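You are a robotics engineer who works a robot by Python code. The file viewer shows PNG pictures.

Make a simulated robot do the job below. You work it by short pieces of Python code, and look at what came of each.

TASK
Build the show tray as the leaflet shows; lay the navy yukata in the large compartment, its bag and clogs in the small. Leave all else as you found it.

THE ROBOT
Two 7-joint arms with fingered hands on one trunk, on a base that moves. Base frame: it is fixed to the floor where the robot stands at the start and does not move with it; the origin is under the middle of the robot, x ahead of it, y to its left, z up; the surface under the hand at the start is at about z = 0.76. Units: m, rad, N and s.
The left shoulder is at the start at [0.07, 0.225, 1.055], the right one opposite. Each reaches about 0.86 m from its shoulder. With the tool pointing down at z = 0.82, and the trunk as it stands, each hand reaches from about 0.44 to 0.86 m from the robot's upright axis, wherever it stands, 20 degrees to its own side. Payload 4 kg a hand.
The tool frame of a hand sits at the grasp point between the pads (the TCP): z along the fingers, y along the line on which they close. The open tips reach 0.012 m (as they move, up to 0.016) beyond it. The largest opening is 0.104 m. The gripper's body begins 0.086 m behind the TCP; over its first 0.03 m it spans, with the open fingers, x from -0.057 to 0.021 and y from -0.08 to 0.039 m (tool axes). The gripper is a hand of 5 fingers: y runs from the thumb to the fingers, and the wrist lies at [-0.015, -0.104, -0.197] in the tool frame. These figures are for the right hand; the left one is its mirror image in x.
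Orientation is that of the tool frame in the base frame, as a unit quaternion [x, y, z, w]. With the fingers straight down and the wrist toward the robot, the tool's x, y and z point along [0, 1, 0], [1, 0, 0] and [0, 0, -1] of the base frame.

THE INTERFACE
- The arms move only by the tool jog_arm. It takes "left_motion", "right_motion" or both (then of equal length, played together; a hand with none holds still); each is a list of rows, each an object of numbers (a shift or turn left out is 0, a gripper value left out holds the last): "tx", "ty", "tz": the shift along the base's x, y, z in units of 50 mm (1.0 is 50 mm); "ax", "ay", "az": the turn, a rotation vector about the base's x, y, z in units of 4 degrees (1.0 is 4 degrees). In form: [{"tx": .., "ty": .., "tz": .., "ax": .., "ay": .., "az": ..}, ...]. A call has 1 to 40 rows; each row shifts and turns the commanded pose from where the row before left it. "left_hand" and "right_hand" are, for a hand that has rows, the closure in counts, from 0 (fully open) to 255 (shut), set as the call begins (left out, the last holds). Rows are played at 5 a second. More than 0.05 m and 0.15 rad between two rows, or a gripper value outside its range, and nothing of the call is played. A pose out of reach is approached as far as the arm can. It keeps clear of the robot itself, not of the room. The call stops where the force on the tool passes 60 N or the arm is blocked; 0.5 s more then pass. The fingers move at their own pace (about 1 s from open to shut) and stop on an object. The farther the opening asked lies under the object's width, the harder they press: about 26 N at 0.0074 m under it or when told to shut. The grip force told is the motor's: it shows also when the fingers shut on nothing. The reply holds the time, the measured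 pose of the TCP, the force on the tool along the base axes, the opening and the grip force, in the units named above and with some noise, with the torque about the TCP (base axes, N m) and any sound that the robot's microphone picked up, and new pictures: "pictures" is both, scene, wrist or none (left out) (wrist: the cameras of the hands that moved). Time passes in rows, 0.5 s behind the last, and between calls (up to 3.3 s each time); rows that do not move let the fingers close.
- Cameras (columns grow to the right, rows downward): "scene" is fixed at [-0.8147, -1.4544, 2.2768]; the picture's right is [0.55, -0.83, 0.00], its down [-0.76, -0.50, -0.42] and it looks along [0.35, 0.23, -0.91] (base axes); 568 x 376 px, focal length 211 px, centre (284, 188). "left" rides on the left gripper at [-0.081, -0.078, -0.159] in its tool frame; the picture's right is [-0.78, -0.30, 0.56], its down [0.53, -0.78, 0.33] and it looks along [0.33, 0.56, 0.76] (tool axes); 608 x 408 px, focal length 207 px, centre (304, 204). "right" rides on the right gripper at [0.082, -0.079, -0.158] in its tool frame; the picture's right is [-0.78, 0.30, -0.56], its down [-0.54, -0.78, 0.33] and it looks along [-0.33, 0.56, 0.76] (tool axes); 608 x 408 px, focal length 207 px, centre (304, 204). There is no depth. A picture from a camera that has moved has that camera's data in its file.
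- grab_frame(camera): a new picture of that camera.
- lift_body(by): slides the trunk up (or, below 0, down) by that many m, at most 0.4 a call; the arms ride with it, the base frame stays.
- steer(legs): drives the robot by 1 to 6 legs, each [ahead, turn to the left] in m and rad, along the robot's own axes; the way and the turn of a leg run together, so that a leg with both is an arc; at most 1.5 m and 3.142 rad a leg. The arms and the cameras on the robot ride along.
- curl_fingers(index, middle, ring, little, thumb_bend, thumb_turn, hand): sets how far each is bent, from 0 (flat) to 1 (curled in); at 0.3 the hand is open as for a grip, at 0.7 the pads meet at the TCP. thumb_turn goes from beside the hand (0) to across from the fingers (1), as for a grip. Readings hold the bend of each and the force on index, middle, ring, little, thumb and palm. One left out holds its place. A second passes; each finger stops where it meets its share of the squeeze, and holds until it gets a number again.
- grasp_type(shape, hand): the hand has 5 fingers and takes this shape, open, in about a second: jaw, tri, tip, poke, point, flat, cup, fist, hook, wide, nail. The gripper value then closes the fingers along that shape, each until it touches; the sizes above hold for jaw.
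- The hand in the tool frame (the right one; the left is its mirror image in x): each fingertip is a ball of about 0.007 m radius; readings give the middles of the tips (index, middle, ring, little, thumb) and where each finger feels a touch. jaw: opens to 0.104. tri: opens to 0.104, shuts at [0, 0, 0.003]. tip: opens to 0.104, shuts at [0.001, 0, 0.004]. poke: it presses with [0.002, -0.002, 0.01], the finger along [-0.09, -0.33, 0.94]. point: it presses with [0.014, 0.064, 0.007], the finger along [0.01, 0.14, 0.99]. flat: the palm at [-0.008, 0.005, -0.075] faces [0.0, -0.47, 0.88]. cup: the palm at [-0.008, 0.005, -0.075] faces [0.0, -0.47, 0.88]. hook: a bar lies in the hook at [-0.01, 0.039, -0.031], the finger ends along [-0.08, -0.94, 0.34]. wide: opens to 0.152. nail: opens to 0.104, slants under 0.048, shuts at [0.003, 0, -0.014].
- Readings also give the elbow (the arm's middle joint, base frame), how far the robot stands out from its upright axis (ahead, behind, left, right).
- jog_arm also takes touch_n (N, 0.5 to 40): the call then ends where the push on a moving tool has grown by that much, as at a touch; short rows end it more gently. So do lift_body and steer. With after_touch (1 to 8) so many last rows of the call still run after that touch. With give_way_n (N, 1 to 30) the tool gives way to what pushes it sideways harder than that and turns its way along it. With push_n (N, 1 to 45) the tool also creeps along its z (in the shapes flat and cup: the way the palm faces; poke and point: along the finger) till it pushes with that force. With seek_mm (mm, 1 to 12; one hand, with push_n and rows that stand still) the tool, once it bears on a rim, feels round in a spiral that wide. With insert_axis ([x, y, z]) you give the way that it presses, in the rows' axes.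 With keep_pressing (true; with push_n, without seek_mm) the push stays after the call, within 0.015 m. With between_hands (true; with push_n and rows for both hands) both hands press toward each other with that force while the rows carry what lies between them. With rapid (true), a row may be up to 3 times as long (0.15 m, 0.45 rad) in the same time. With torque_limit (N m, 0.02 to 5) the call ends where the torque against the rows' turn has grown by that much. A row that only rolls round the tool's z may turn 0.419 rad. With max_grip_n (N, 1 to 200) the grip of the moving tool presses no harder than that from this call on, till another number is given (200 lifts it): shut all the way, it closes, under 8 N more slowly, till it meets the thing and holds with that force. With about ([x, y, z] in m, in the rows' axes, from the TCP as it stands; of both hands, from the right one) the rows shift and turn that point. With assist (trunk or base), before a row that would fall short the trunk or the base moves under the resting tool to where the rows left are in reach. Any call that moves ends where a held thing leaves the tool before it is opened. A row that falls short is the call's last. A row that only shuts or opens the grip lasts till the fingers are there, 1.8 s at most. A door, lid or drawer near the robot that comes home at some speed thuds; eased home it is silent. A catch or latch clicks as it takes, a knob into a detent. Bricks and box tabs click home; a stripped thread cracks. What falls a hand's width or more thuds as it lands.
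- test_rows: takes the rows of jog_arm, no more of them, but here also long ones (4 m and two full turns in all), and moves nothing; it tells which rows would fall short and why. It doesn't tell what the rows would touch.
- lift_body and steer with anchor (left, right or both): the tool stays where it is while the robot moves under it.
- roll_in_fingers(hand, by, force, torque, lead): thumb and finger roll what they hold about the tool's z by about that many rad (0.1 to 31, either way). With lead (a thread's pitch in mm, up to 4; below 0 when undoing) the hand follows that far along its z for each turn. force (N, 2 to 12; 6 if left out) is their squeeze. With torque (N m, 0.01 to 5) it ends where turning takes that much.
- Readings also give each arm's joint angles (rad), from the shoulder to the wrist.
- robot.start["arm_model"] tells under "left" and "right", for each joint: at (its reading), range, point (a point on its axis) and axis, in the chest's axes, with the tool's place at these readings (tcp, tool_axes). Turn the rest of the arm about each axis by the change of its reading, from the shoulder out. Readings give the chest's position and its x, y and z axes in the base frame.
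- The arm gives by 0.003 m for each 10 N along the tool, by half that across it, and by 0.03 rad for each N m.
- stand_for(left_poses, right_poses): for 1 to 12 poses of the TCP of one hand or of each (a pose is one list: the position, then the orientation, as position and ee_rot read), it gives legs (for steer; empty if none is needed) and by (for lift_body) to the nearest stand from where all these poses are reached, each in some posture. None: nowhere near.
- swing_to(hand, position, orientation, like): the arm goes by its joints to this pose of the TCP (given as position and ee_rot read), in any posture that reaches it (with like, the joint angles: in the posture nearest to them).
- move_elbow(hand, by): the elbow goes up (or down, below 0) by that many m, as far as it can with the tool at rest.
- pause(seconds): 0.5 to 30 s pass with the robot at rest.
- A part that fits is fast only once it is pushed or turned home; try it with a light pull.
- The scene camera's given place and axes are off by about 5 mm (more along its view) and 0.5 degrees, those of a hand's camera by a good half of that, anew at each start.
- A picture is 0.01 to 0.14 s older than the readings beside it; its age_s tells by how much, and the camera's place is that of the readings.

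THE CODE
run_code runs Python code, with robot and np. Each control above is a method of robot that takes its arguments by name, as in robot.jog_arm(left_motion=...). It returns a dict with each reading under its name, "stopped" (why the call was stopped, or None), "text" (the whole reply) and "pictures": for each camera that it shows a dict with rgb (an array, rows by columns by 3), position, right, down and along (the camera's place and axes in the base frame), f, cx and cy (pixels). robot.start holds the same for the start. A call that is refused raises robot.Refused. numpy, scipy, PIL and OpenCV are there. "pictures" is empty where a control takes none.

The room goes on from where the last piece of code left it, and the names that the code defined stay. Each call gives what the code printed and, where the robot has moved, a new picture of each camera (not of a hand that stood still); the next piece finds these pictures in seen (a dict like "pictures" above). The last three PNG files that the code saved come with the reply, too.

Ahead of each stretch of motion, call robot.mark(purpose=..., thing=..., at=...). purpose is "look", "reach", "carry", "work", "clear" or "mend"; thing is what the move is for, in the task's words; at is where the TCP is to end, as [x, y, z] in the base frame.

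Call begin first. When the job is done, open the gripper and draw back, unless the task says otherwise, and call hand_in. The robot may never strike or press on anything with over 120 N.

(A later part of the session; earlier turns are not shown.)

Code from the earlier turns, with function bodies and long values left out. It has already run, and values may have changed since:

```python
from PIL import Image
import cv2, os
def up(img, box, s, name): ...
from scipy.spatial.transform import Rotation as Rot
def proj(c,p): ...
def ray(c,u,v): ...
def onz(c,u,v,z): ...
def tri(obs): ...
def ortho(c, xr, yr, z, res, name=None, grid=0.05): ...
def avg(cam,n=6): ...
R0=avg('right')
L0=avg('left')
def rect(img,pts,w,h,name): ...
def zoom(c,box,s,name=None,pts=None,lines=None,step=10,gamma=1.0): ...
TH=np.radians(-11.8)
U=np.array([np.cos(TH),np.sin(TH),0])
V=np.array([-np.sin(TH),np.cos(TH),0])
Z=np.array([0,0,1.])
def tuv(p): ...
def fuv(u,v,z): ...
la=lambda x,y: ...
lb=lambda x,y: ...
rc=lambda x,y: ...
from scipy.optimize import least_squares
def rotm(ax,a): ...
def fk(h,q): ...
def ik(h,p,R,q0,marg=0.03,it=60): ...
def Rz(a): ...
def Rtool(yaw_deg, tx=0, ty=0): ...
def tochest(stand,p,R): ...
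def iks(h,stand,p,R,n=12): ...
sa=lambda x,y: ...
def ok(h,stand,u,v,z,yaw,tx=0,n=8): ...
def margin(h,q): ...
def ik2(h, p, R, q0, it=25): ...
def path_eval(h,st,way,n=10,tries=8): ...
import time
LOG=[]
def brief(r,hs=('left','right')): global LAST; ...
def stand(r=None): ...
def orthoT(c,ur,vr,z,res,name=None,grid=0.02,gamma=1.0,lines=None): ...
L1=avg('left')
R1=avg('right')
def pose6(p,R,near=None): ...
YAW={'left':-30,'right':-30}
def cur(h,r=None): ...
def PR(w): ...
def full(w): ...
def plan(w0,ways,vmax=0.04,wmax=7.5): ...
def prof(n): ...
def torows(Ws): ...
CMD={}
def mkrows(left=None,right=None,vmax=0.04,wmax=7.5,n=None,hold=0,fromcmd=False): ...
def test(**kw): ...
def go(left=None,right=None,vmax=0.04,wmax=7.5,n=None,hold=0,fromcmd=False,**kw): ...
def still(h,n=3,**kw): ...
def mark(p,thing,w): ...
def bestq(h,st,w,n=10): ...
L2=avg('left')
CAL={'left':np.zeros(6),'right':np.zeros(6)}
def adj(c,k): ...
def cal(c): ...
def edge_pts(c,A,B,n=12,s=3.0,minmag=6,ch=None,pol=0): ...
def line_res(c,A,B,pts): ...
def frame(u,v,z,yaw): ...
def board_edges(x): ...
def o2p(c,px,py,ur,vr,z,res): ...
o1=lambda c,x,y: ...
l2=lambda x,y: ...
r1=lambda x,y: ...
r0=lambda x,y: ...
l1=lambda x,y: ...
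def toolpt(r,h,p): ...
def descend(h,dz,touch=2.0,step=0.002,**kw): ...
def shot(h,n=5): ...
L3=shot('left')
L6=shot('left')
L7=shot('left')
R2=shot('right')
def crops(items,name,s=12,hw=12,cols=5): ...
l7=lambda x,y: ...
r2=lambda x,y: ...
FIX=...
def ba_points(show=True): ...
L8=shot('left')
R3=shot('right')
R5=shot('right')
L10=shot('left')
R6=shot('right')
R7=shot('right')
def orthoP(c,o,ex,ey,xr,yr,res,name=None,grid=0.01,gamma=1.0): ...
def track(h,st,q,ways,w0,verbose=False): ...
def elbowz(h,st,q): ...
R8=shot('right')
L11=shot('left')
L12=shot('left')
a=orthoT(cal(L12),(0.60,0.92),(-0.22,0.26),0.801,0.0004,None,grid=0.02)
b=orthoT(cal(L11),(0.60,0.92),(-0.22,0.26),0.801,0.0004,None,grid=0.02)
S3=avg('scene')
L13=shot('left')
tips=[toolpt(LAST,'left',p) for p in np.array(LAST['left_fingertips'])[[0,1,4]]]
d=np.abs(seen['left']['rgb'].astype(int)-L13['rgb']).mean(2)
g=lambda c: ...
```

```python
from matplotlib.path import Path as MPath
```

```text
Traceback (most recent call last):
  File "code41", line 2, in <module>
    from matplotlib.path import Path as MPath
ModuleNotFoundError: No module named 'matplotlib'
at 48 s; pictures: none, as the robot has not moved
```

```python
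HM=np.zeros((408,608),np.uint8)
cv2.fillPoly(HM,[np.array([(0,255),(50,243),(105,250),(140,215),(200,175),(240,158),(285,170),(315,200),(322,235),(345,300),(345,332),(300,325),(215,300),(175,360),(170,408),(0,408)])],1)
MASK={'left':HM,'right':HM[:,::-1]}
def top_rect(x,w,l):
    F=frame(*x[:4]);return [F(-w/2,-l/2),F(w/2,-l/2),F(w/2,l/2),F(-w/2,l/2)]
def collect(c,poly,s=3.0,dens=0.012,minmag=7,mask=True,skip=(),trim=0.08):
    # edges of a bright top face; returns {edge index: points}
    cen=np.mean(poly,0);out={}
    for i in range(len(poly)):
        if i in skip: continue
        A,B=poly[i],poly[(i+1)%len(poly)];L=np.linalg.norm(B-A)
        tr=trim if L>0.03 else 0.3
        A2,B2=A+(B-A)*tr,B+(A-B)*tr;n=max(2,int(L/dens));pts=[]
        for t in np.linspace(0,1,n):
            p=A2+(B2-A2)*t
            if (p-c['position'])@c['along']<0.03: continue
            a=proj(c,p)
            if not(6<a[0]<602 and 6<a[1]<402): continue
            if mask and MASK[c['hand']][int(a[1]),int(a[0])]: continue
            d=proj(c,p+(B-A)*1e-3)-a;nn=np.array([-d[1],d[0]])
            inn=cen-(A+B)/2;pol=np.sign((proj(c,p+inn*1e-2)-a)@nn)
            e=edge_pts(c,p,p+(B-A)*1e-3,n=1,s=s,minmag=minmag,pol=pol)
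            if len(e): pts.append(e[0])
        if pts: out[i]=np.array(pts)
    return out
OBJ={'base':dict(x=[0.5933,-0.4567,0.770,0.05],w=0.2195,l=0.2895),'P1':dict(x=[0.644,0.0545,0.801,-2.1],w=0.012,l=0.333),'P2':dict(x=[0.681,0.0505,0.801,-0.77],w=0.012,l=0.333),
 'P2b':dict(x=[0.7325,0.0155,0.801,0.2],w=0.012,l=0.333),'E1':dict(x=[0.776,-0.008,0.801,3.3],w=0.012,l=0.2075),'E2':dict(x=[0.811,0.0135,0.801,3.5],w=0.012,l=0.2075)}
VIEWS={'L0':(L0,['P1','P2','E1','E2']),'L1':(L1,['base']),'L2':(L2,['base']),'L3':(L3,['base']),'L6':(L6,['base']),'L7':(L7,['base','P1','P2','E1']),'L8':(L8,['base','P1','P2','E1','E2']),
 'L10':(L10,['base','P1','P2','E1','E2']),'L11':(L11,['base','P1','P2','E1','E2']),'L12':(L12,['P1','P2b','E1','E2']),'L13':(L13,['P1','P2b','E1','E2']),
 'R0':(R0,['base','P1','P2','E1','E2']),'R1':(R1,['base']),'R2':(R2,['base','P2']),'R3':(R3,['base']),'R5':(R5,['base','P1','P2']),'R6':(R6,['base']),'R7':(R7,['base']),'R8':(R8,['base'])}
VD={k:np.zeros(6) for k in VIEWS}
def edge_ba(s=3.5,sig_t=0.0003,sig_r=0.001,intr=False):
    names=list(OBJ);vk=list(VIEWS);obs=[]
    for k in vk:
        c,os_=VIEWS[k];cc=adj(c,CAL[c['hand']]+VD[k])
        for n in os_:
            o=OBJ[n]
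            for i,p in collect(cc,top_rect(o['x'],o['w'],o['l']),s=s,skip=(0,2) if n[0]=='E' else ()).items(): obs.append((k,n,i,p))
    x0=np.r_[CAL['left'],CAL['right'],np.concatenate([VD[k] for k in vk]),np.concatenate([OBJ[n]['x'] for n in names]),OBJ['base']['w'],OBJ['base']['l'],OBJ['P1']['w'],OBJ['P1']['l'],0.0]
    o1=12+6*len(vk);o2=o1+4*len(names)
    def unpack(x):
        O={}
        for j,n in enumerate(names):
            w,l=(x[o2],x[o2+1]) if n=='base' else (x[o2+2],x[o2+3] if n[0]=='P' else 0.2075)
            O[n]=dict(x=x[o1+4*j:o1+4*j+4],w=w,l=l)
        return O
    def res(x,per=False):
        K={'left':x[:6],'right':x[6:12]};O=unpack(x)
        C={k:adj(VIEWS[k][0],K[VIEWS[k][0]['hand']]+x[12+6*j:18+6*j]) for j,k in enumerate(vk)}
        for c in C.values(): c['f']=c['f']*(1+x[-1])
        Pn={n:top_rect(O[n]['x'],O[n]['w'],O[n]['l']) for n in names}
        out=[line_res(C[k],Pn[n][i],Pn[n][(i+1)%4],p)/0.35 for k,n,i,p in obs]
        if per: return out
        ex=[]
        for c,p,uv in FIX: ex+=list((proj(adj(c,K[c['hand']]),p)-uv)/1.0)
        for k in K.values(): ex+=list(k[:3]/0.003)+list(k[3:]/0.005)
        for j in range(len(vk)): ex+=list(x[12+6*j:15+6*j]/sig_t)+list(x[15+6*j:18+6*j]/sig_r)
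        ex.append((O['base']['x'][2]-0.770)/0.0005);ex.append(x[-1]/(0.02 if intr else 1e-5))
        for n in names:
            if n!='base': ex.append((O[n]['x'][2]-O['P1']['x'][2])/0.0002)
            if n[0]=='E': ex.append((O[n]['x'][1]-OBJ[n]['x'][1])/0.001)
        r=np.concatenate(out);r=np.sign(r)*np.sqrt(np.log1p(r*r/2)*2)*0.6
        return np.r_[r,ex]
    sc=np.full(len(x0),0.001);sc[o1+3:o2:4]=0.1
    sol=least_squares(res,x0,x_scale=sc,max_nfev=25);x=sol.x
    CAL['left']=x[:6];CAL['right']=x[6:12]
    for j,k in enumerate(vk): VD[k]=x[12+6*j:18+6*j]
    OBJ.update(unpack(x));print('cal',x[:6],x[6:12],'df',x[-1],'cost',sol.cost)
    return obs,res(x,True)
t0=time.time()
obs,rs=edge_ba();obs,rs=edge_ba(s=2.5)
for n,o in OBJ.items(): print(n,np.array(o['x']),round(o['w'],4),round(o['l'],4))
for k in VIEWS:
    r_=np.concatenate([r for (kk,_,_,_),r in zip(obs,rs) if kk==k])*0.35
    print(k,len(r_),'med|r| %.2f'%np.median(np.abs(r_)),(VD[k]*1000).round(1))
print(time.time()-t0)
```

```text
cal [ 0.0011  0.0004  0.0034  0.0041  0.0016 -0.0032] [ 0.0035  0.0001  0.0004 -0.0013  0.0032 -0.0024] df 6.247331458356336e-08 cost 114.66443984916882
cal [ 0.0011  0.0004  0.0034  0.0042  0.0015 -0.0033] [ 0.0034  0.0002  0.0005 -0.0011  0.0035 -0.0022] df 6.84429244446665e-08 cost 106.66211074860574
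base [ 0.5934 -0.4564  0.7696  0.0084] 0.2191 0.289
P1 [ 0.6457  0.0544  0.8001 -2.3905] 0.0123 0.3352
P2 [ 0.6825  0.05    0.8002 -0.8157] 0.0123 0.3352
P2b [0.7341 0.0146 0.8001 0.2612] 0.0123 0.3352
E1 [ 0.7776 -0.008   0.8001  3.2413] 0.0123 0.2075
E2 [0.8138 0.0135 0.8002 3.632 ] 0.0123 0.2075
L0 181 med|r| 0.12 [-0.  -0.  -0.2  0.7  0.1 -0. ]
L1 41 med|r| 0.13 [-0.1  0.   0.3  0.2 -0.9  0.1]
L2 26 med|r| 0.14 [-0.2  0.3  0.3 -0.1 -0.4  0.4]
L3 25 med|r| 0.14 [-0.2 -0.1 -0.2 -0.  -0.5  0.6]
L6 25 med|r| 0.23 [ 0.7 -0.5 -0.4  0.9  1.8 -0.8]
L7 50 med|r| 0.12 [ 0.4  0.1  0.1 -0.1  1.5  0.7]
L8 77 med|r| 0.12 [-0.6 -0.   0.2 -0.6 -1.7  0.3]
L10 86 med|r| 0.12 [-0.6 -0.   0.2 -0.3 -1.9  0.3]
L11 117 med|r| 0.02 [ 0.5 -0.  -0.2 -0.1  1.5 -0.9]
L12 122 med|r| 0.12 [-0.7 -0.5 -0.3  1.5 -1.4 -1. ]
L13 118 med|r| 0.12 [ 0.7  0.6  0.2 -1.2  1.5  0.2]
R0 122 med|r| 0.12 [ 0.2 -0.1  0.2  0.1  0.2 -0.9]
R1 21 med|r| 0.08 [ 0.1  0.   0.1 -0.3  0.6  0.2]
R2 18 med|r| 0.22 [ 0.2  0.5  0.2 -1.4  0.5 -1.1]
R3 15 med|r| 0.32 [-0.6 -0.4 -0.2  0.6 -1.1  0.7]
R5 85 med|r| 0.11 [-0.2 -0.2 -0.3  0.6 -0.9  0.7]
R6 26 med|r| 0.20 [ 0.3 -0.1  0.1  0.9  0.7  0.2]
R7 24 med|r| 0.09 [ 0.1  0.   0.   0.1  0.1 -0.1]
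R8 34 med|r| 0.11 [-0.1 -0.1 -0.1  0.1 -0.4  0.3]
50.239996671676636
at 48 s; pictures: none, as the robot has not moved
```

```python
NOM={}
for h,c in (('left',L0),('right',R0)):
    L=[]
    for k,(v,_) in VIEWS.items():
        if v['hand']==h and v.get('quat') is not None:
            Rm=Rot.from_quat(v['quat']).as_matrix();L.append((Rm.T@(v['position']-v['tcp']),Rm.T@np.array([v['right'],v['down'],v['along']]).T))
    NOM[h]=(np.mean([a for a,b in L],0),Rot.from_matrix([b for a,b in L]).mean().as_matrix());print(h,NOM[h])
def dev(v):
    Rm=Rot.from_quat(v['quat']).as_matrix();p=v['tcp']+Rm@NOM[v['hand']][0];M2=Rm@NOM[v['hand']][1]
    M=np.array([v['right'],v['down'],v['along']]).T
    return np.r_[M.T@(p-v['position']),Rot.from_matrix(M.T@M2).as_rotvec()]
X=[];Y=[]
for k,(v,_) in VIEWS.items():
    if v.get('quat') is None: continue
    d=dev(v);sh=lambda d:np.array([d[0]+0.25*d[4],d[1]-0.25*d[3],d[5]*0.15])*1000
    print(k,(d*1000).round(1),(VD[k]*1000).round(1),sh(d).round(1),sh(VD[k]).round(1));X+=list(sh(d));Y+=list(sh(VD[k]))
X=np.array(X);Y=np.array(Y);print(X@Y/(X@X),np.corrcoef(X,Y)[0,1],X.std(),Y.std(),(Y-X*(X@Y/(X@X))).std())
```

```text
left (array([-0.0805, -0.079 , -0.1595]), array([[-0.7765,  0.5348,  0.3332],
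       [-0.2969, -0.777 ,  0.5551],
       [ 0.5558,  0.3321,  0.7621]]))
right (array([ 0.082 , -0.0771, -0.1583]), array([[-0.7767, -0.5339, -0.3343],
       [ 0.2954, -0.7774,  0.5553],
       [-0.5564,  0.3326,  0.7615]]))
L3 [-0.7  1.1 -0.4  0.9  2.6  0.5] [-0.2 -0.1 -0.2 -0.  -0.5  0.6] [-0.1  0.8  0.1] [-0.3 -0.1  0.1]
L6 [1.2 1.5 0.5 2.4 1.4 0.6] [ 0.7 -0.5 -0.4  0.9  1.8 -0.8] [1.5 0.9 0.1] [ 1.2 -0.8 -0.1]
L7 [-0.5  0.2  0.2  0.6  1.8  0.5] [ 0.4  0.1  0.1 -0.1  1.5  0.7] [-0.1  0.1  0.1] [0.8 0.1 0.1]
L8 [ 0.5 -0.8  0.2  0.  -3.   0.5] [-0.6 -0.   0.2 -0.6 -1.7  0.3] [-0.2 -0.8  0.1] [-1.1  0.1  0. ]
L10 [ 0.5 -0.9  0.2 -0.1 -2.9  0.5] [-0.6 -0.   0.2 -0.3 -1.9  0.3] [-0.3 -0.8  0.1] [-1.1  0.1  0.1]
L11 [ 0.   0.4 -0.6 -0.1  1.7 -1.5] [ 0.5 -0.  -0.2 -0.1  1.5 -0.9] [ 0.4  0.4 -0.2] [ 0.9  0.  -0.1]
L12 [-1.3 -1.7 -0.8 -2.8 -2.3 -1. ] [-0.7 -0.5 -0.3  1.5 -1.4 -1. ] [-1.8 -1.  -0.2] [-1.  -0.8 -0.1]
L13 [ 0.3  0.1  0.6 -0.9  0.7 -0.1] [ 0.7  0.6  0.2 -1.2  1.5  0.2] [ 0.5  0.3 -0. ] [1.1 0.9 0. ]
R2 [-0.   0.8  1.1 -0.1  0.6 -1.6] [ 0.2  0.5  0.2 -1.4  0.5 -1.1] [ 0.1  0.8 -0.2] [ 0.3  0.9 -0.2]
R3 [-0.5 -1.4  0.9 -0.2 -0.7 -1.5] [-0.6 -0.4 -0.2  0.6 -1.1  0.7] [-0.7 -1.3 -0.2] [-0.9 -0.5  0.1]
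R5 [ 0.5 -0.8 -2.1  1.7 -1.6  2.6] [-0.2 -0.2 -0.3  0.6 -0.9  0.7] [ 0.1 -1.2  0.4] [-0.4 -0.4  0.1]
R6 [ 1.2  0.3 -0.9 -0.1 -0.6 -2.1] [ 0.3 -0.1  0.1  0.9  0.7  0.2] [ 1.1  0.3 -0.3] [ 0.4 -0.3  0. ]
R7 [-0.8  0.9  1.2 -0.8  1.   2.1] [ 0.1  0.   0.   0.1  0.1 -0.1] [-0.6  1.1  0.3] [ 0.1  0.  -0. ]
R8 [-0.4  0.2 -0.2 -0.4  1.3  0.5] [-0.1 -0.1 -0.1  0.1 -0.4  0.3] [-0.   0.3  0.1] [-0.2 -0.1  0. ]
0.4430880670292898 0.5436809439359658 0.6558930681000598 0.5345464409583341 0.44864054197199943
at 48 s; pictures: none, as the robot has not moved
```

```python
def cal(c):
    k=CAL[c['hand']].copy()
    if c.get('quat') is not None: k=k+0.45*dev(c)
    return adj(c,k)
r=go(left=[(0.7337,0.0146,0.808,0.26),(0.7337,0.0146,0.790,0.26)],vmax=0.005,touch_n=3)
r=go(left=[(0.735,0.0146,0.790,0.26)],n=2,hold=2,fromcmd=True,left_hand=255,max_grip_n=200)
print(r['left_fingertips'])
test(left=[(0.73,0.01,0.85,0),(0.58,-0.2,0.865,-90),(0.465,-0.4564,0.83,-180),(0.465,-0.4564,0.786,-180)])
```

```text
t 49.8 stopped: None
  left uvz [0.7315 0.0148 0.7883] yaw 0.0 zax [-0.003 -0.    -1.   ] F [-0.9  0.6  0.1] M [ 0.01 -0.01  0.01] gap 0.0196 grip 0.2 ff [0.0, 0.2, 0.0, 0.0, 0.0, 0.0]
  > left joints allow a turn about the tool's z of: [0.349, -2.269]
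t 51.6 stopped: None
  left uvz [0.7333 0.0141 0.7893] yaw 0.2 zax [-0.001 -0.002 -1.   ] F [ 0.2  0.1 -0.1] M [ 0.03 -0.    0.04] gap 0.0038 grip 25.7 ff [12.4, 14.5, 0.1, 0.1, 26.7, 0.0]
  > left_touch: [[-0.0095, 0.0072, 0.0045], [0.006, 0.0051, 0.0034], -, -, [-0.0009, -0.0062, 0.0032]]
  > left joints allow a turn about the tool's z of: [0.349, -2.269]
[[-0.0092, 0.011, 0.0044], [0.0055, 0.0092, 0.0045], [0.0252, -0.0063, -0.0628], [0.0364, -0.007, -0.0682], [-0.0025, -0.0104, 0.0031]]
29 rows: every row is in reach
left fingertips at the last pose, as now bent (base frame): [[0.354, -0.531, 0.783], [0.353, -0.546, 0.783], [0.364, -0.568, 0.85], [0.362, -0.578, 0.856], [0.374, -0.542, 0.784]]
at 52 s; pictures: scene, left
```

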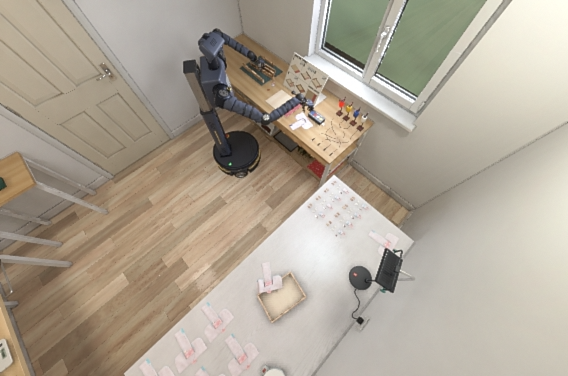

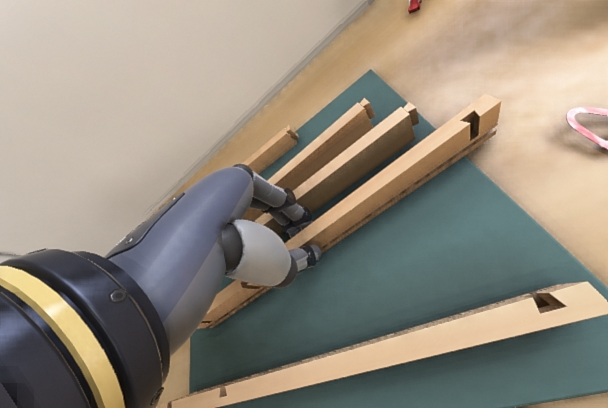

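```python
L14=shot('left')
mark('carry','near long side of the show tray',(0.472,-0.4564,0.784))
wl=[(0.734,0.0146,0.83,0.2),(0.715,0.0,0.868,-12),(0.59,-0.2,0.875,-90),(0.475,-0.43,0.85,-168),(0.463,-0.4564,0.815,-180)]
test(left=wl)
r=go(left=wl,vmax=0.035,wmax=7.0)
print(r['left_fingertips'],r['left_joint angles'])
L15=shot('left');R9=shot('right')
Image.fromarray(R9['rgb']).save('a.png')
```

```text
28 rows: every row is in reach
left fingertips at the last pose, as now bent (base frame): [[0.352, -0.531, 0.812], [0.351, -0.546, 0.812], [0.362, -0.567, 0.879], [0.36, -0.578, 0.885], [0.372, -0.542, 0.813]]
t 58.1 stopped: None
  left uvz [ 0.4644 -0.4567  0.8146] yaw -179.8 zax [ 0.005 -0.007 -1.   ] F [-0.1 -0.1 -0.9] M [ 0.01 -0.03  0.02] gap 0.0044 grip 26.3 ff [11.1, 13.7, 0.0, 0.0, 24.8, 0.0]
  > left_touch: [[-0.0065, 0.005, 0.0029], [0.0082, 0.0068, 0.0041], -, -, [0.0018, -0.0072, 0.004]]
  > left joints allow a turn about the tool's z of: [1.571, -2.967]
[[-0.0071, 0.0087, 0.0044], [0.0084, 0.0101, 0.0034], [0.0246, -0.0049, -0.0659], [0.0366, -0.0069, -0.0707], [0.0026, -0.0113, 0.0027]] [1.047, 0.171, -1.189, 1.215, 1.635, -1.656, -1.602]
at 58 s; pictures: scene, left, a.png
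```

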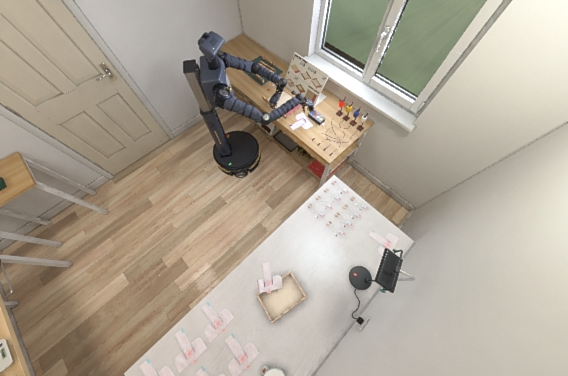

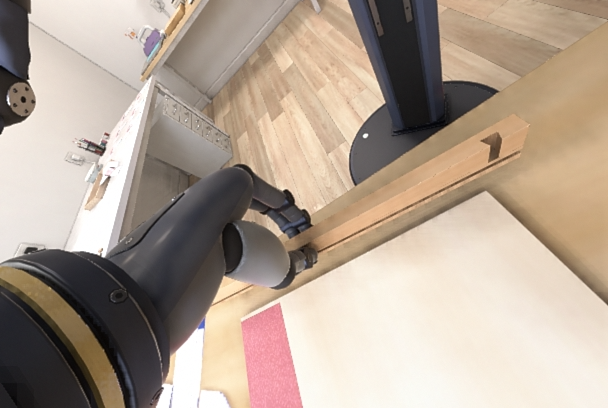

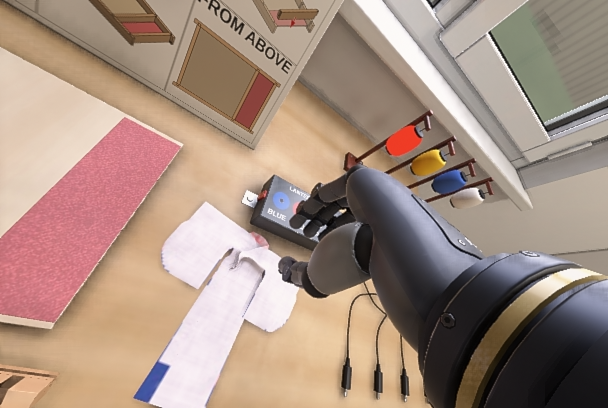

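```python
zoom(L15,(455,100,545,205),11,'a.png',gamma=1.0)
zoom(R9,(0,310,80,408),11,'b.png')
zoom(L15,(200,260,300,340),11,'c.png')
```

```text
at 58 s; pictures: a.png, b.png, c.png
```

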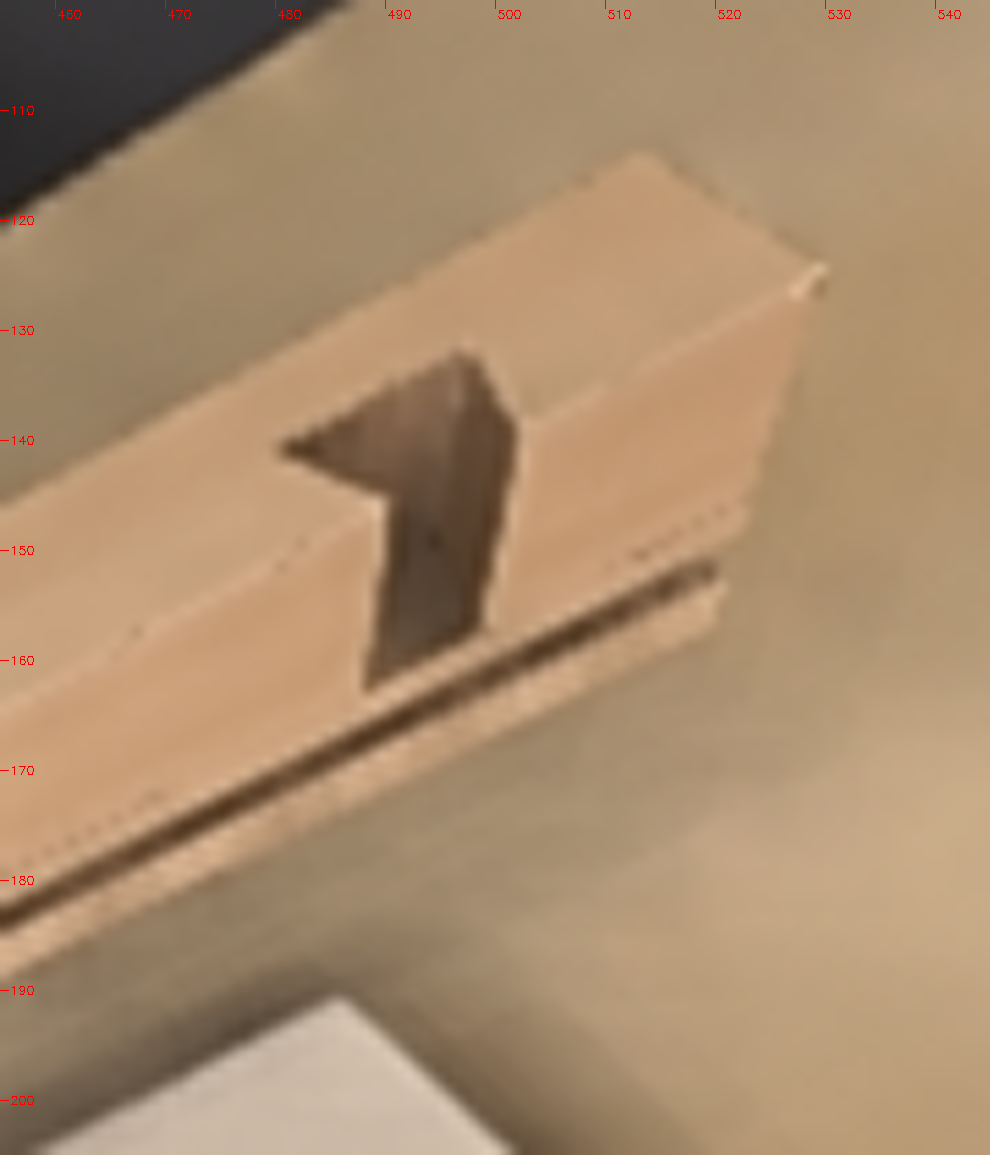

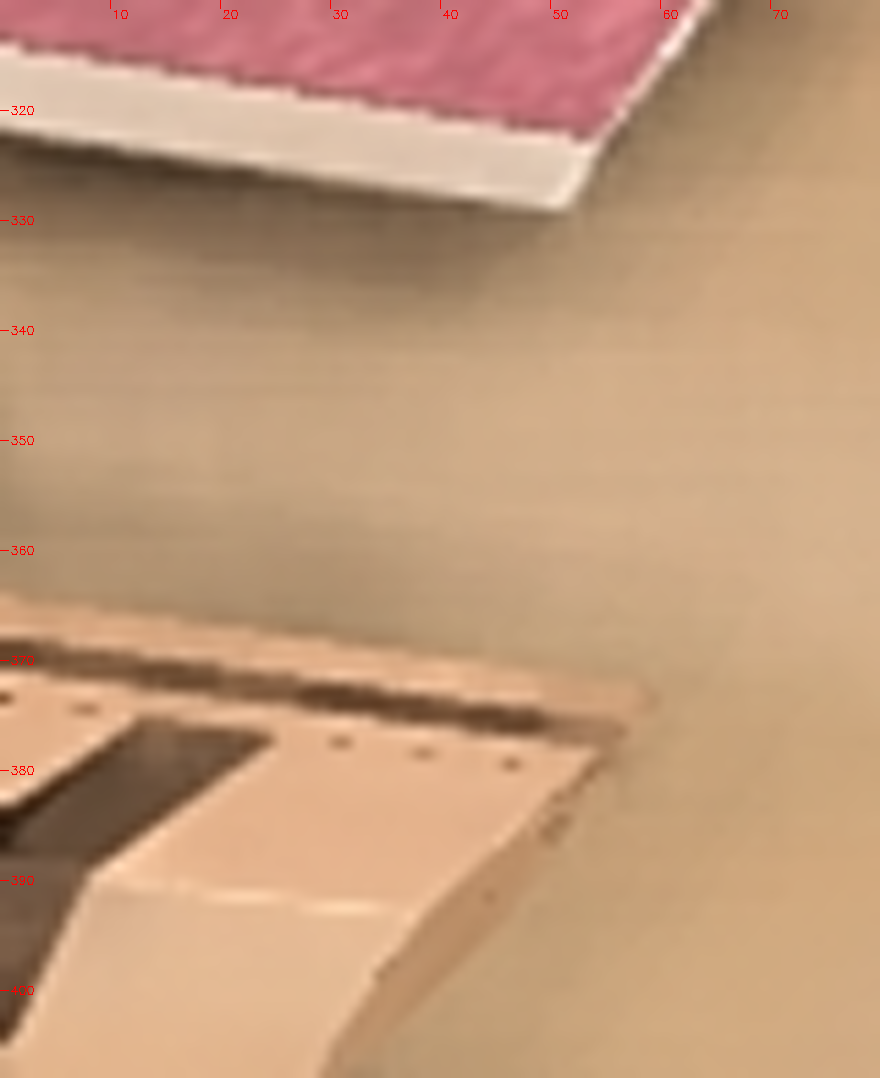

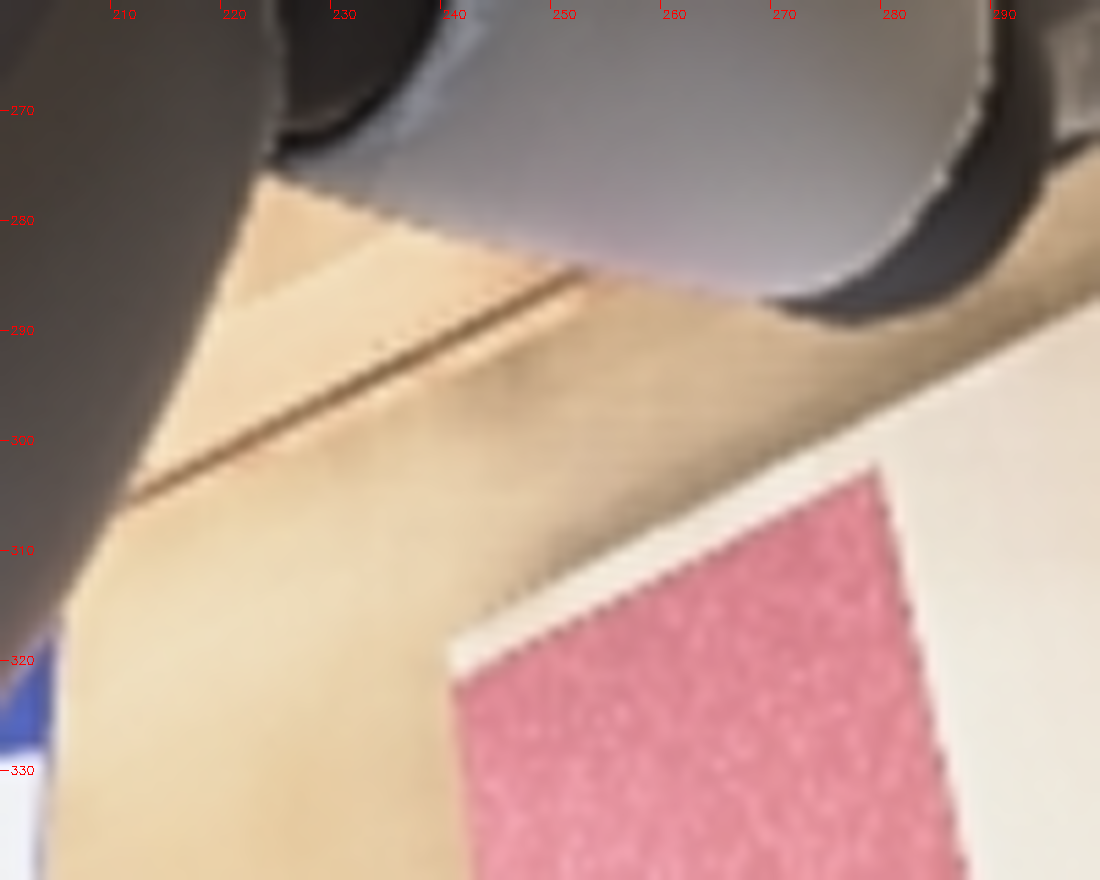

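```python
def frame6(x):
    # u,v,z of the bottom centre; yaw, roll (about the long axis), pitch (about the cross axis) in degrees
    Rm=Rz(TH+np.radians(x[3]))@rotm((0,1,0),np.radians(x[4]))@rotm((1,0,0),np.radians(x[5]));o=fuv(*x[:3])
    return lambda a,b,c_:o+Rm@np.array([a,b,c_])
# corner names: e=+1/-1 end
def sidept(g,name,e):
    L,H,t,sc,wm,wb,dp,zb,wl=g
    return {'to':(-t/2,e*L/2,H),'ti':(t/2,e*L/2,H),'bi':(t/2,e*L/2,0),'bo':(-t/2,e*L/2,0),
      'm_out':(t/2,e*(sc+wm/2),H),'m_in':(t/2,e*(sc-wm/2),H),'k_out':(t/2-dp,e*(sc+wb/2),H),'k_in':(t/2-dp,e*(sc-wb/2),H),
      'l_out':(t/2,e*(sc+wl/2),zb),'l_in':(t/2,e*(sc-wl/2),zb)}[name]
G=np.array([0.335,0.035,0.012,0.1505,0.0063,0.0093,0.0064,0.012,0.006])
z15=lambda x,y:(455+x/11,100+y/11);z9=lambda x,y:(x/11,310+y/11);z12=lambda x,y:(400+x/7,55+y/7);z7=lambda x,y:(180+x/5,275+y/5)
held=[(L15,'to',1,z15(645,147)),(L15,'ti',1,z15(828,268)),(L15,'bi',1,z15(712,625)),(L15,'m_out',1,z15(521,428)),(L15,'m_in',1,z15(388,497)),(L15,'k_out',1,z15(469,345)),(L15,'k_in',1,z15(272,450)),
 (L15,'l_out',1,z15(483,630)),(L15,'l_in',1,z15(362,695)),(R9,'ti',-1,z9(415,912)),(R9,'bi',-1,z9(660,688)),(R9,'m_out',-1,z9(90,875)),(R9,'l_out',-1,z9(277,735)),(R9,'l_in',-1,z9(140,715))]
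rest=[(L12,'to',1,z12(597,96)),(L12,'ti',1,z12(674,141)),(L12,'bi',1,z12(636,340)),(L12,'m_out',1,z12(551,226)),(L12,'m_in',1,z12(497,259)),(L12,'k_out',1,z12(526,190)),(L12,'k_in',1,z12(443,248)),(L12,'l_out',1,z12(540,345)),(L12,'l_in',1,z12(492,378))]
rest7=[(L7,'to',1,z7(695,207)),(L7,'ti',1,z7(775,175)),(L7,'m_out',1,z7(813,297)),(L7,'m_in',1,z7(836,356)),(L7,'k_out',1,z7(763,297)),(L7,'k_in',1,z7(792,389)),(L7,'l_out',1,z7(872,278)),(L7,'l_in',1,z7(891,331)),
 (R2,'to',1,(558/7,238/7)),(R2,'ti',1,(472/7,270/7)),(R2,'bi',1,(548/7,510/7)),(R2,'bo',1,(627/7,472/7)),(R2,'m_out',1,(322/7,171/7)),(R2,'k_out',1,(400/7,168/7)),(R2,'k_in',1,(297/7,94/7)),(R2,'m_in',1,(261/7,123/7))]
def regview(c,s=2.5,objs=('base',),skip=()):
    # small correction of one view against parts whose place is known
    cc=cal(c);k=np.zeros(6)
    for it in range(2):
        c2=adj(cc,k);ob=[]
        for n in objs:
            o=OBJ[n];Pn=top_rect(o['x'],o['w'],o['l'])
            ob+=[(Pn[i],Pn[(i+1)%4],p) for i,p in collect(c2,Pn,s=s,skip=skip).items()]
        def res(k):
            c2=adj(cc,k);r=np.concatenate([line_res(c2,A,B,p) for A,B,p in ob])/0.35
            return np.r_[np.sign(r)*np.sqrt(np.log1p(r*r/2)*2)*0.6,k[:3]/0.0005,k[3:]/0.0015]
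        k=least_squares(res,k,x_scale=0.001).x
    c2=adj(cc,k);r=np.concatenate([line_res(c2,A,B,p) for A,B,p in ob])
    print('reg',(k*1000).round(1),len(r),np.median(np.abs(r)).round(2));return c2
C15=regview(L15);C9=regview(R9)
CM={id(L15):C15,id(R9):C9,id(L12):adj(L12,CAL['left']+VD['L12']),id(L7):adj(L7,CAL['left']+VD['L7']),id(R2):adj(R2,CAL['right']+VD['R2'])}
def res(x):
    g=x[:9];out=[]
    for obs_,pose in ((held,x[9:15]),(rest,np.r_[x[15:17],0.8001-g[1],180.26,0,0]),(rest7,np.r_[x[17:19],0.8001-g[1],179.18,0,0])):
        F=frame6(pose)
        for c,n,e,uv in obs_: out+=list((proj(CM[id(c)],F(*sidept(g,n,e)))-uv)/0.5)
    out+=[(g[0]-0.335)/0.0005]
    return np.array(out)
x0=np.r_[G,0.464,-0.4565,0.79,0,0,0,0.734,0.0146,0.6825,0.05]
s=least_squares(res,x0,x_scale=np.r_[[0.001]*12,1,1,1,[0.001]*4],loss='soft_l1');print(s.x[:9]*1000,s.x[9:15],s.x[15:]);print(s.fun.round(1))
G=s.x[:9];XH=s.x[9:15]
F=frame6(np.r_[s.x[15:17],0.8001-G[1],180.26,0,0])
a=orthoP(CM[id(L12)],F(G[2]/2,0,0),F(0,1,0)-F(0,0,0),-Z,(0.12,0.175),(-0.04,0.005),0.00008,grid=0.005)
F=frame6(XH)
b=orthoP(C15,F(G[2]/2,0,0),F(0,1,0)-F(0,0,0),F(0,0,0)-F(0,0,1),(0.12,0.175),(-0.04,0.005),0.00008,grid=0.005)
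Image.fromarray(np.hstack([a,b])).save('a.png')
```

```text
reg [ 0.4 -0.4 -0.3  0.4  1.  -0.5] 19 0.02
reg [ 0.1 -0.2 -0.2  0.3 -0.1  0.7] 34 0.13
[334.9969  33.4986  11.7597 150.5453   6.2203   9.7985   6.3501  13.6495   6.3017] [ 0.4661 -0.4577  0.7917 -2.9285 -3.7332  0.1698] [0.7339 0.0144 0.6826 0.0501]
[-0.4 -0.1  0.  -0.2 -0.1 -0.2 -0.1  0.6  0.5  0.7 -0.2 -0.5 -0.1  0.  -0.1  0.4  0.6 -0.5  1.1  0.  -0.5  0.1 -1.2  0.3  0.6 -0.4 -0.1 -0.  -0.6  0.3  0.8
 -1.1  0.7  0.8  0.2 -0.5  0.2  0.9 -0.1  0.1 -0.   0.3 -0.4 -0.6 -1.  -0.3  1.   0.3 -1.6  0.9 -0.4  0.5 -1.6  0.6  0.2  0.2  0.3  0.4 -0.3 -0.4 -0.  -0.4
  0.9  1.1 -1.3  1.1 -0.8 -0.1 -0.8  0.6  0.9  0.5 -0.2  0.5  0.2  0.8 -0.7  0.7 -0. ]
at 58 s; pictures: a.png
```

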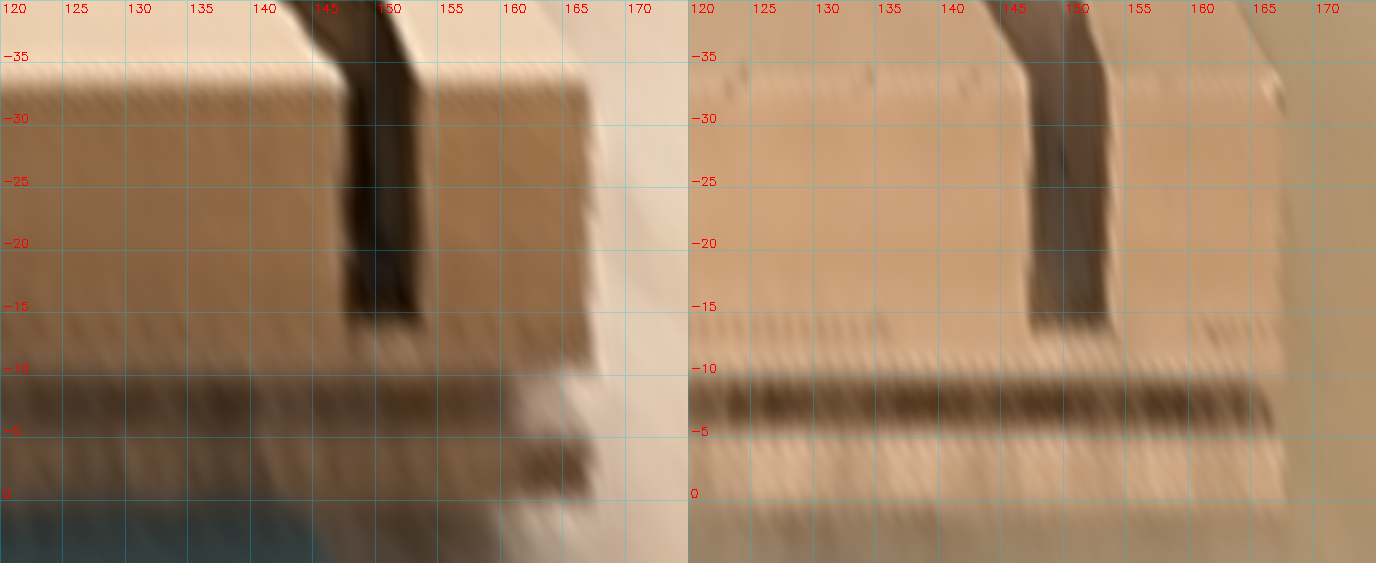

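```python
def T6(x):
    F=frame6(x);o=F(0,0,0);return o,np.array([F(1,0,0)-o,F(0,1,0)-o,F(0,0,1)-o]).T
def retarget(h,xnow,xgoal,w0=None):
    # TCP pose that brings the held part from xnow to xgoal
    p,R=PR(cur(h) if w0 is None else w0);o1,R1_=T6(xnow);o2,R2_=T6(xgoal);D=R2_@R1_.T
    return pose6(o2+D@(p-o1),D@R,YAW[h])
w=retarget('left',XH,[0.474,-0.4567,0.7655,0,0,0]);print(w)
r=go(left=[w],vmax=0.012,wmax=2)
L16=shot('left');R10=shot('right')
zoom(L16,(440,80,560,215),9,'a.png',gamma=1.0)
zoom(R10,(0,300,110,408),9,'b.png')
```

```text
[   0.4737   -0.4557    0.7884 -176.861    -3.4542    0.3442]
t 59.5 stopped: None
  left uvz [ 0.4737 -0.4557  0.7886] yaw -177.1 zax [-0.064 -0.008 -0.998] F [ 0.1  0.5 -0.1] M [-0.02  0.02 -0.01] gap 0.0044 grip 26.1 ff [11.1, 13.8, 0.0, 0.0, 24.9, 0.0]
  > left_touch: [[-0.0066, 0.0053, 0.0028], [0.0097, 0.0064, 0.0038], -, -, [0.0004, -0.0074, 0.003]]
  > left joints allow a turn about the tool's z of: [1.571, -3.142]
at 59 s; pictures: scene, left, a.png, b.png
```

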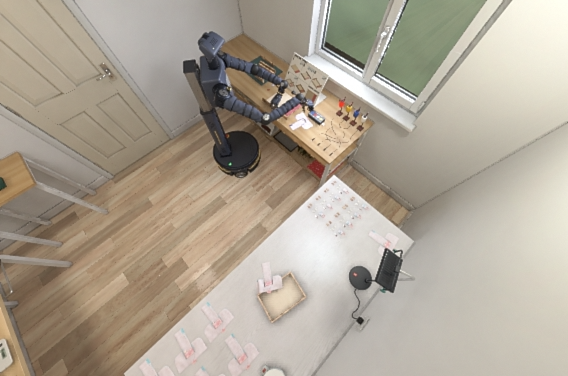

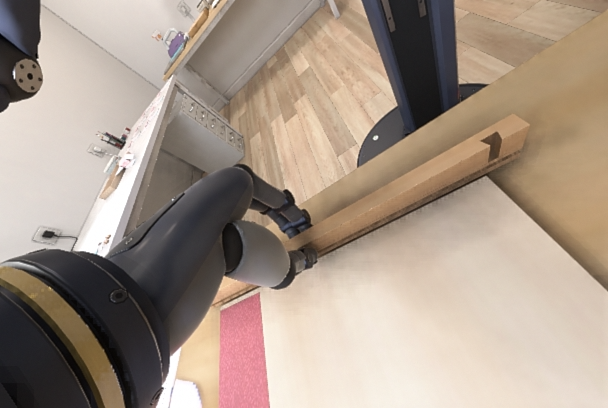

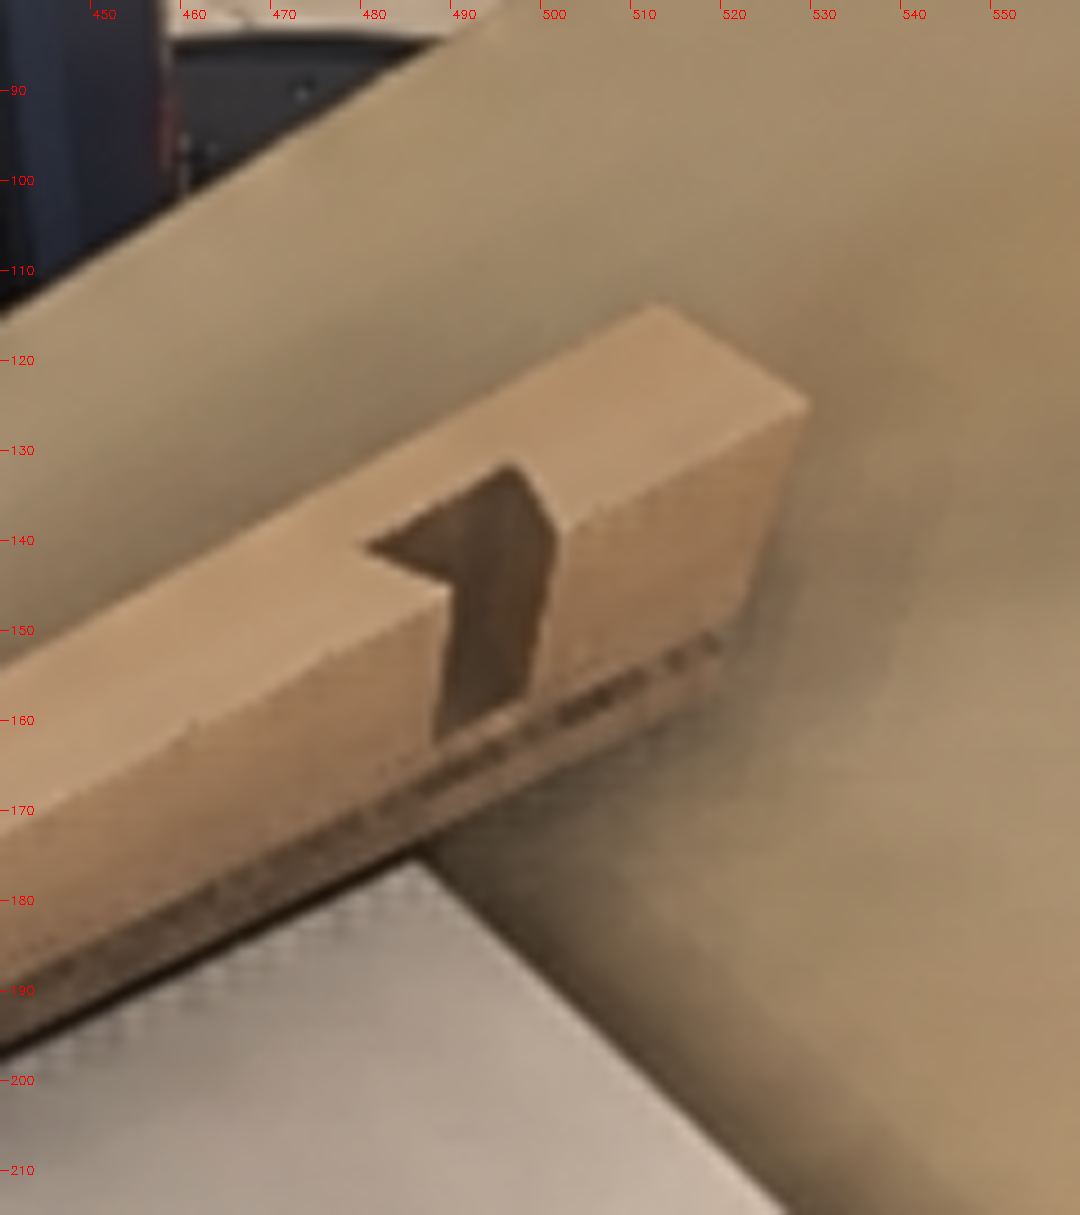

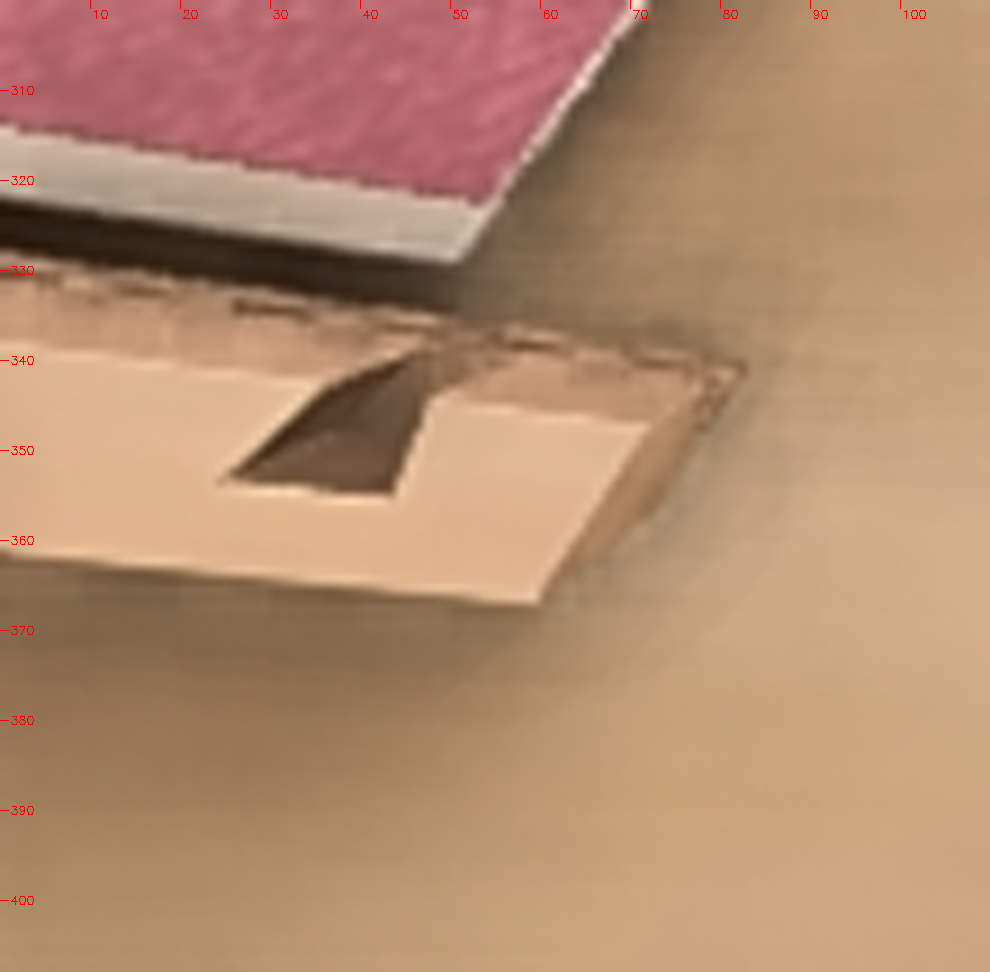

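```python
def fit_side(obs,x0,prior=None,g=None):
    g=G if g is None else g
    def res(x):
        F=frame6(x);out=[]
        for c,n,e,uv in obs: out+=list((proj(c,F(*sidept(g,n,e)))-uv)/0.5)
        if prior is not None: out+=list((x-prior[0])/prior[1])
        return np.array(out)
    s=least_squares(res,x0,x_scale=[.001,.001,.001,1,1,1],loss='soft_l1');print('pose',s.x,'rms',np.sqrt(np.mean(s.fun**2)).round(2));return s.x
C16=regview(L16);C10=regview(R10)
za=lambda x,y:(440+x/9,80+y/9);zb=lambda x,y:(x/9,300+y/9)
obsN=[(C16,'to',1,za(660,300)),(C16,'ti',1,za(813,403)),(C16,'m_out',1,za(561,532)),(C16,'m_in',1,za(452,587)),(C16,'k_out',1,za(511,460)),(C16,'k_in',1,za(358,548)),(C16,'l_out',1,za(528,695)),(C16,'l_in',1,za(433,747)),
 (C10,'to',-1,zb(538,604)),(C10,'ti',-1,zb(652,424)),(C10,'m_out',-1,zb(432,400)),(C10,'m_in',-1,zb(322,388)),(C10,'k_out',-1,zb(394,498)),(C10,'k_in',-1,zb(217,481)),(C10,'bi',-1,zb(750,365))]
XH=fit_side(obsN,np.array([0.474,-0.4567,0.7655,0,0,0]))
print(tuv(onz(C16,*za(416,856),0.7696)),tuv(onz(C10,*zb(459,262),0.7696)),OBJ['base'])
```

```text
reg [ 0.2  0.2 -0.2 -0.4  0.5  0.1] 17 0.03
reg [ 0.1 -0.2 -0.2  0.6 -0.4  0.6] 34 0.11
pose [ 0.4743 -0.4568  0.7662 -0.1489  0.423  -0.0212] rms 0.58
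[ 0.4834 -0.3116  0.7696] [ 0.4846 -0.6008  0.7696] {'x': array([ 0.5934, -0.4564,  0.7696,  0.0084]), 'w': np.float64(0.21914649412135193), 'l': np.float64(0.2889719643594524)}
at 59 s; pictures: none, as the robot has not moved
```

```python
def step(h,du=0,dv=0,dz=0,yaw=0,ru=0,rv=0,n=3,hold=0,**kw):
    t=fuv(du,dv,dz)/n/0.05;a=(yaw*Z+ru*U+rv*V)/n/4
    rows=[dict(zip(('tx','ty','tz','ax','ay','az'),[float(x) for x in np.r_[t,a]]))]*n+[{'tx':0.0}]*hold
    r=robot.jog_arm(**{h+'_motion':rows},**kw);brief(r,[h]);CMD.pop(h,None)
    if h+'_mean force' in r: print('  mean F',tuv(r[h+'_mean force']).round(2))
    return r
r=step('left',dz=-0.010,n=7,touch_n=3)
mark('work','near long side of the show tray',(0.4835,-0.4557,0.783))
r=step('left',du=0.0105,n=7,hold=2)
L17=shot('left');R11=shot('right')
zoom(L17,(440,80,560,215),9,'a.png',gamma=1.0)
zoom(R11,(0,290,110,398),9,'b.png')
```

```text
t 61.2 stopped: stopped in row 6 (left hand): the force on the tool changed by as much as was asked; the commanded pose now lies on the row's line, as far along as the tool got
  left uvz [ 0.4728 -0.4571  0.7839] yaw -177.1 zax [-0.062 -0.008 -0.998] F [0.6 0.4 1.4] M [ 0.04  0.03 -0.05] gap 0.005 grip 25.6 ff [11.7, 13.8, 0.1, 0.1, 25.8, 0.0]
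  > left_touch: [[-0.0068, 0.0052, 0.0026], [0.008, 0.0046, 0.0037], -, -, [0.0006, -0.007, 0.0037]]
  > left joints allow a turn about the tool's z of: [1.571, -3.142]
  > stopped in row 6 (left hand): the force on the tool changed by as much as was asked; the commanded pose now lies on the row's line, as far along as the tool got
t 63.1 stopped: None
  left uvz [ 0.4831 -0.4554  0.7847] yaw -177.1 zax [-0.062 -0.008 -0.998] F [0.6 0.1 0.2] M [ 0.02 -0.03 -0.01] gap 0.005 grip 26.0 ff [11.4, 14.0, 0.1, 0.1, 25.4, 0.0]
  > left_touch: [[-0.0066, 0.0052, 0.0026], [0.0078, 0.0046, 0.004], -, -, [0.0017, -0.007, 0.0034]]
  > left joints allow a turn about the tool's z of: [1.396, -3.142]
  mean F [-0.57 -0.08  0.19]
at 63 s; pictures: scene, left, a.png, b.png
```

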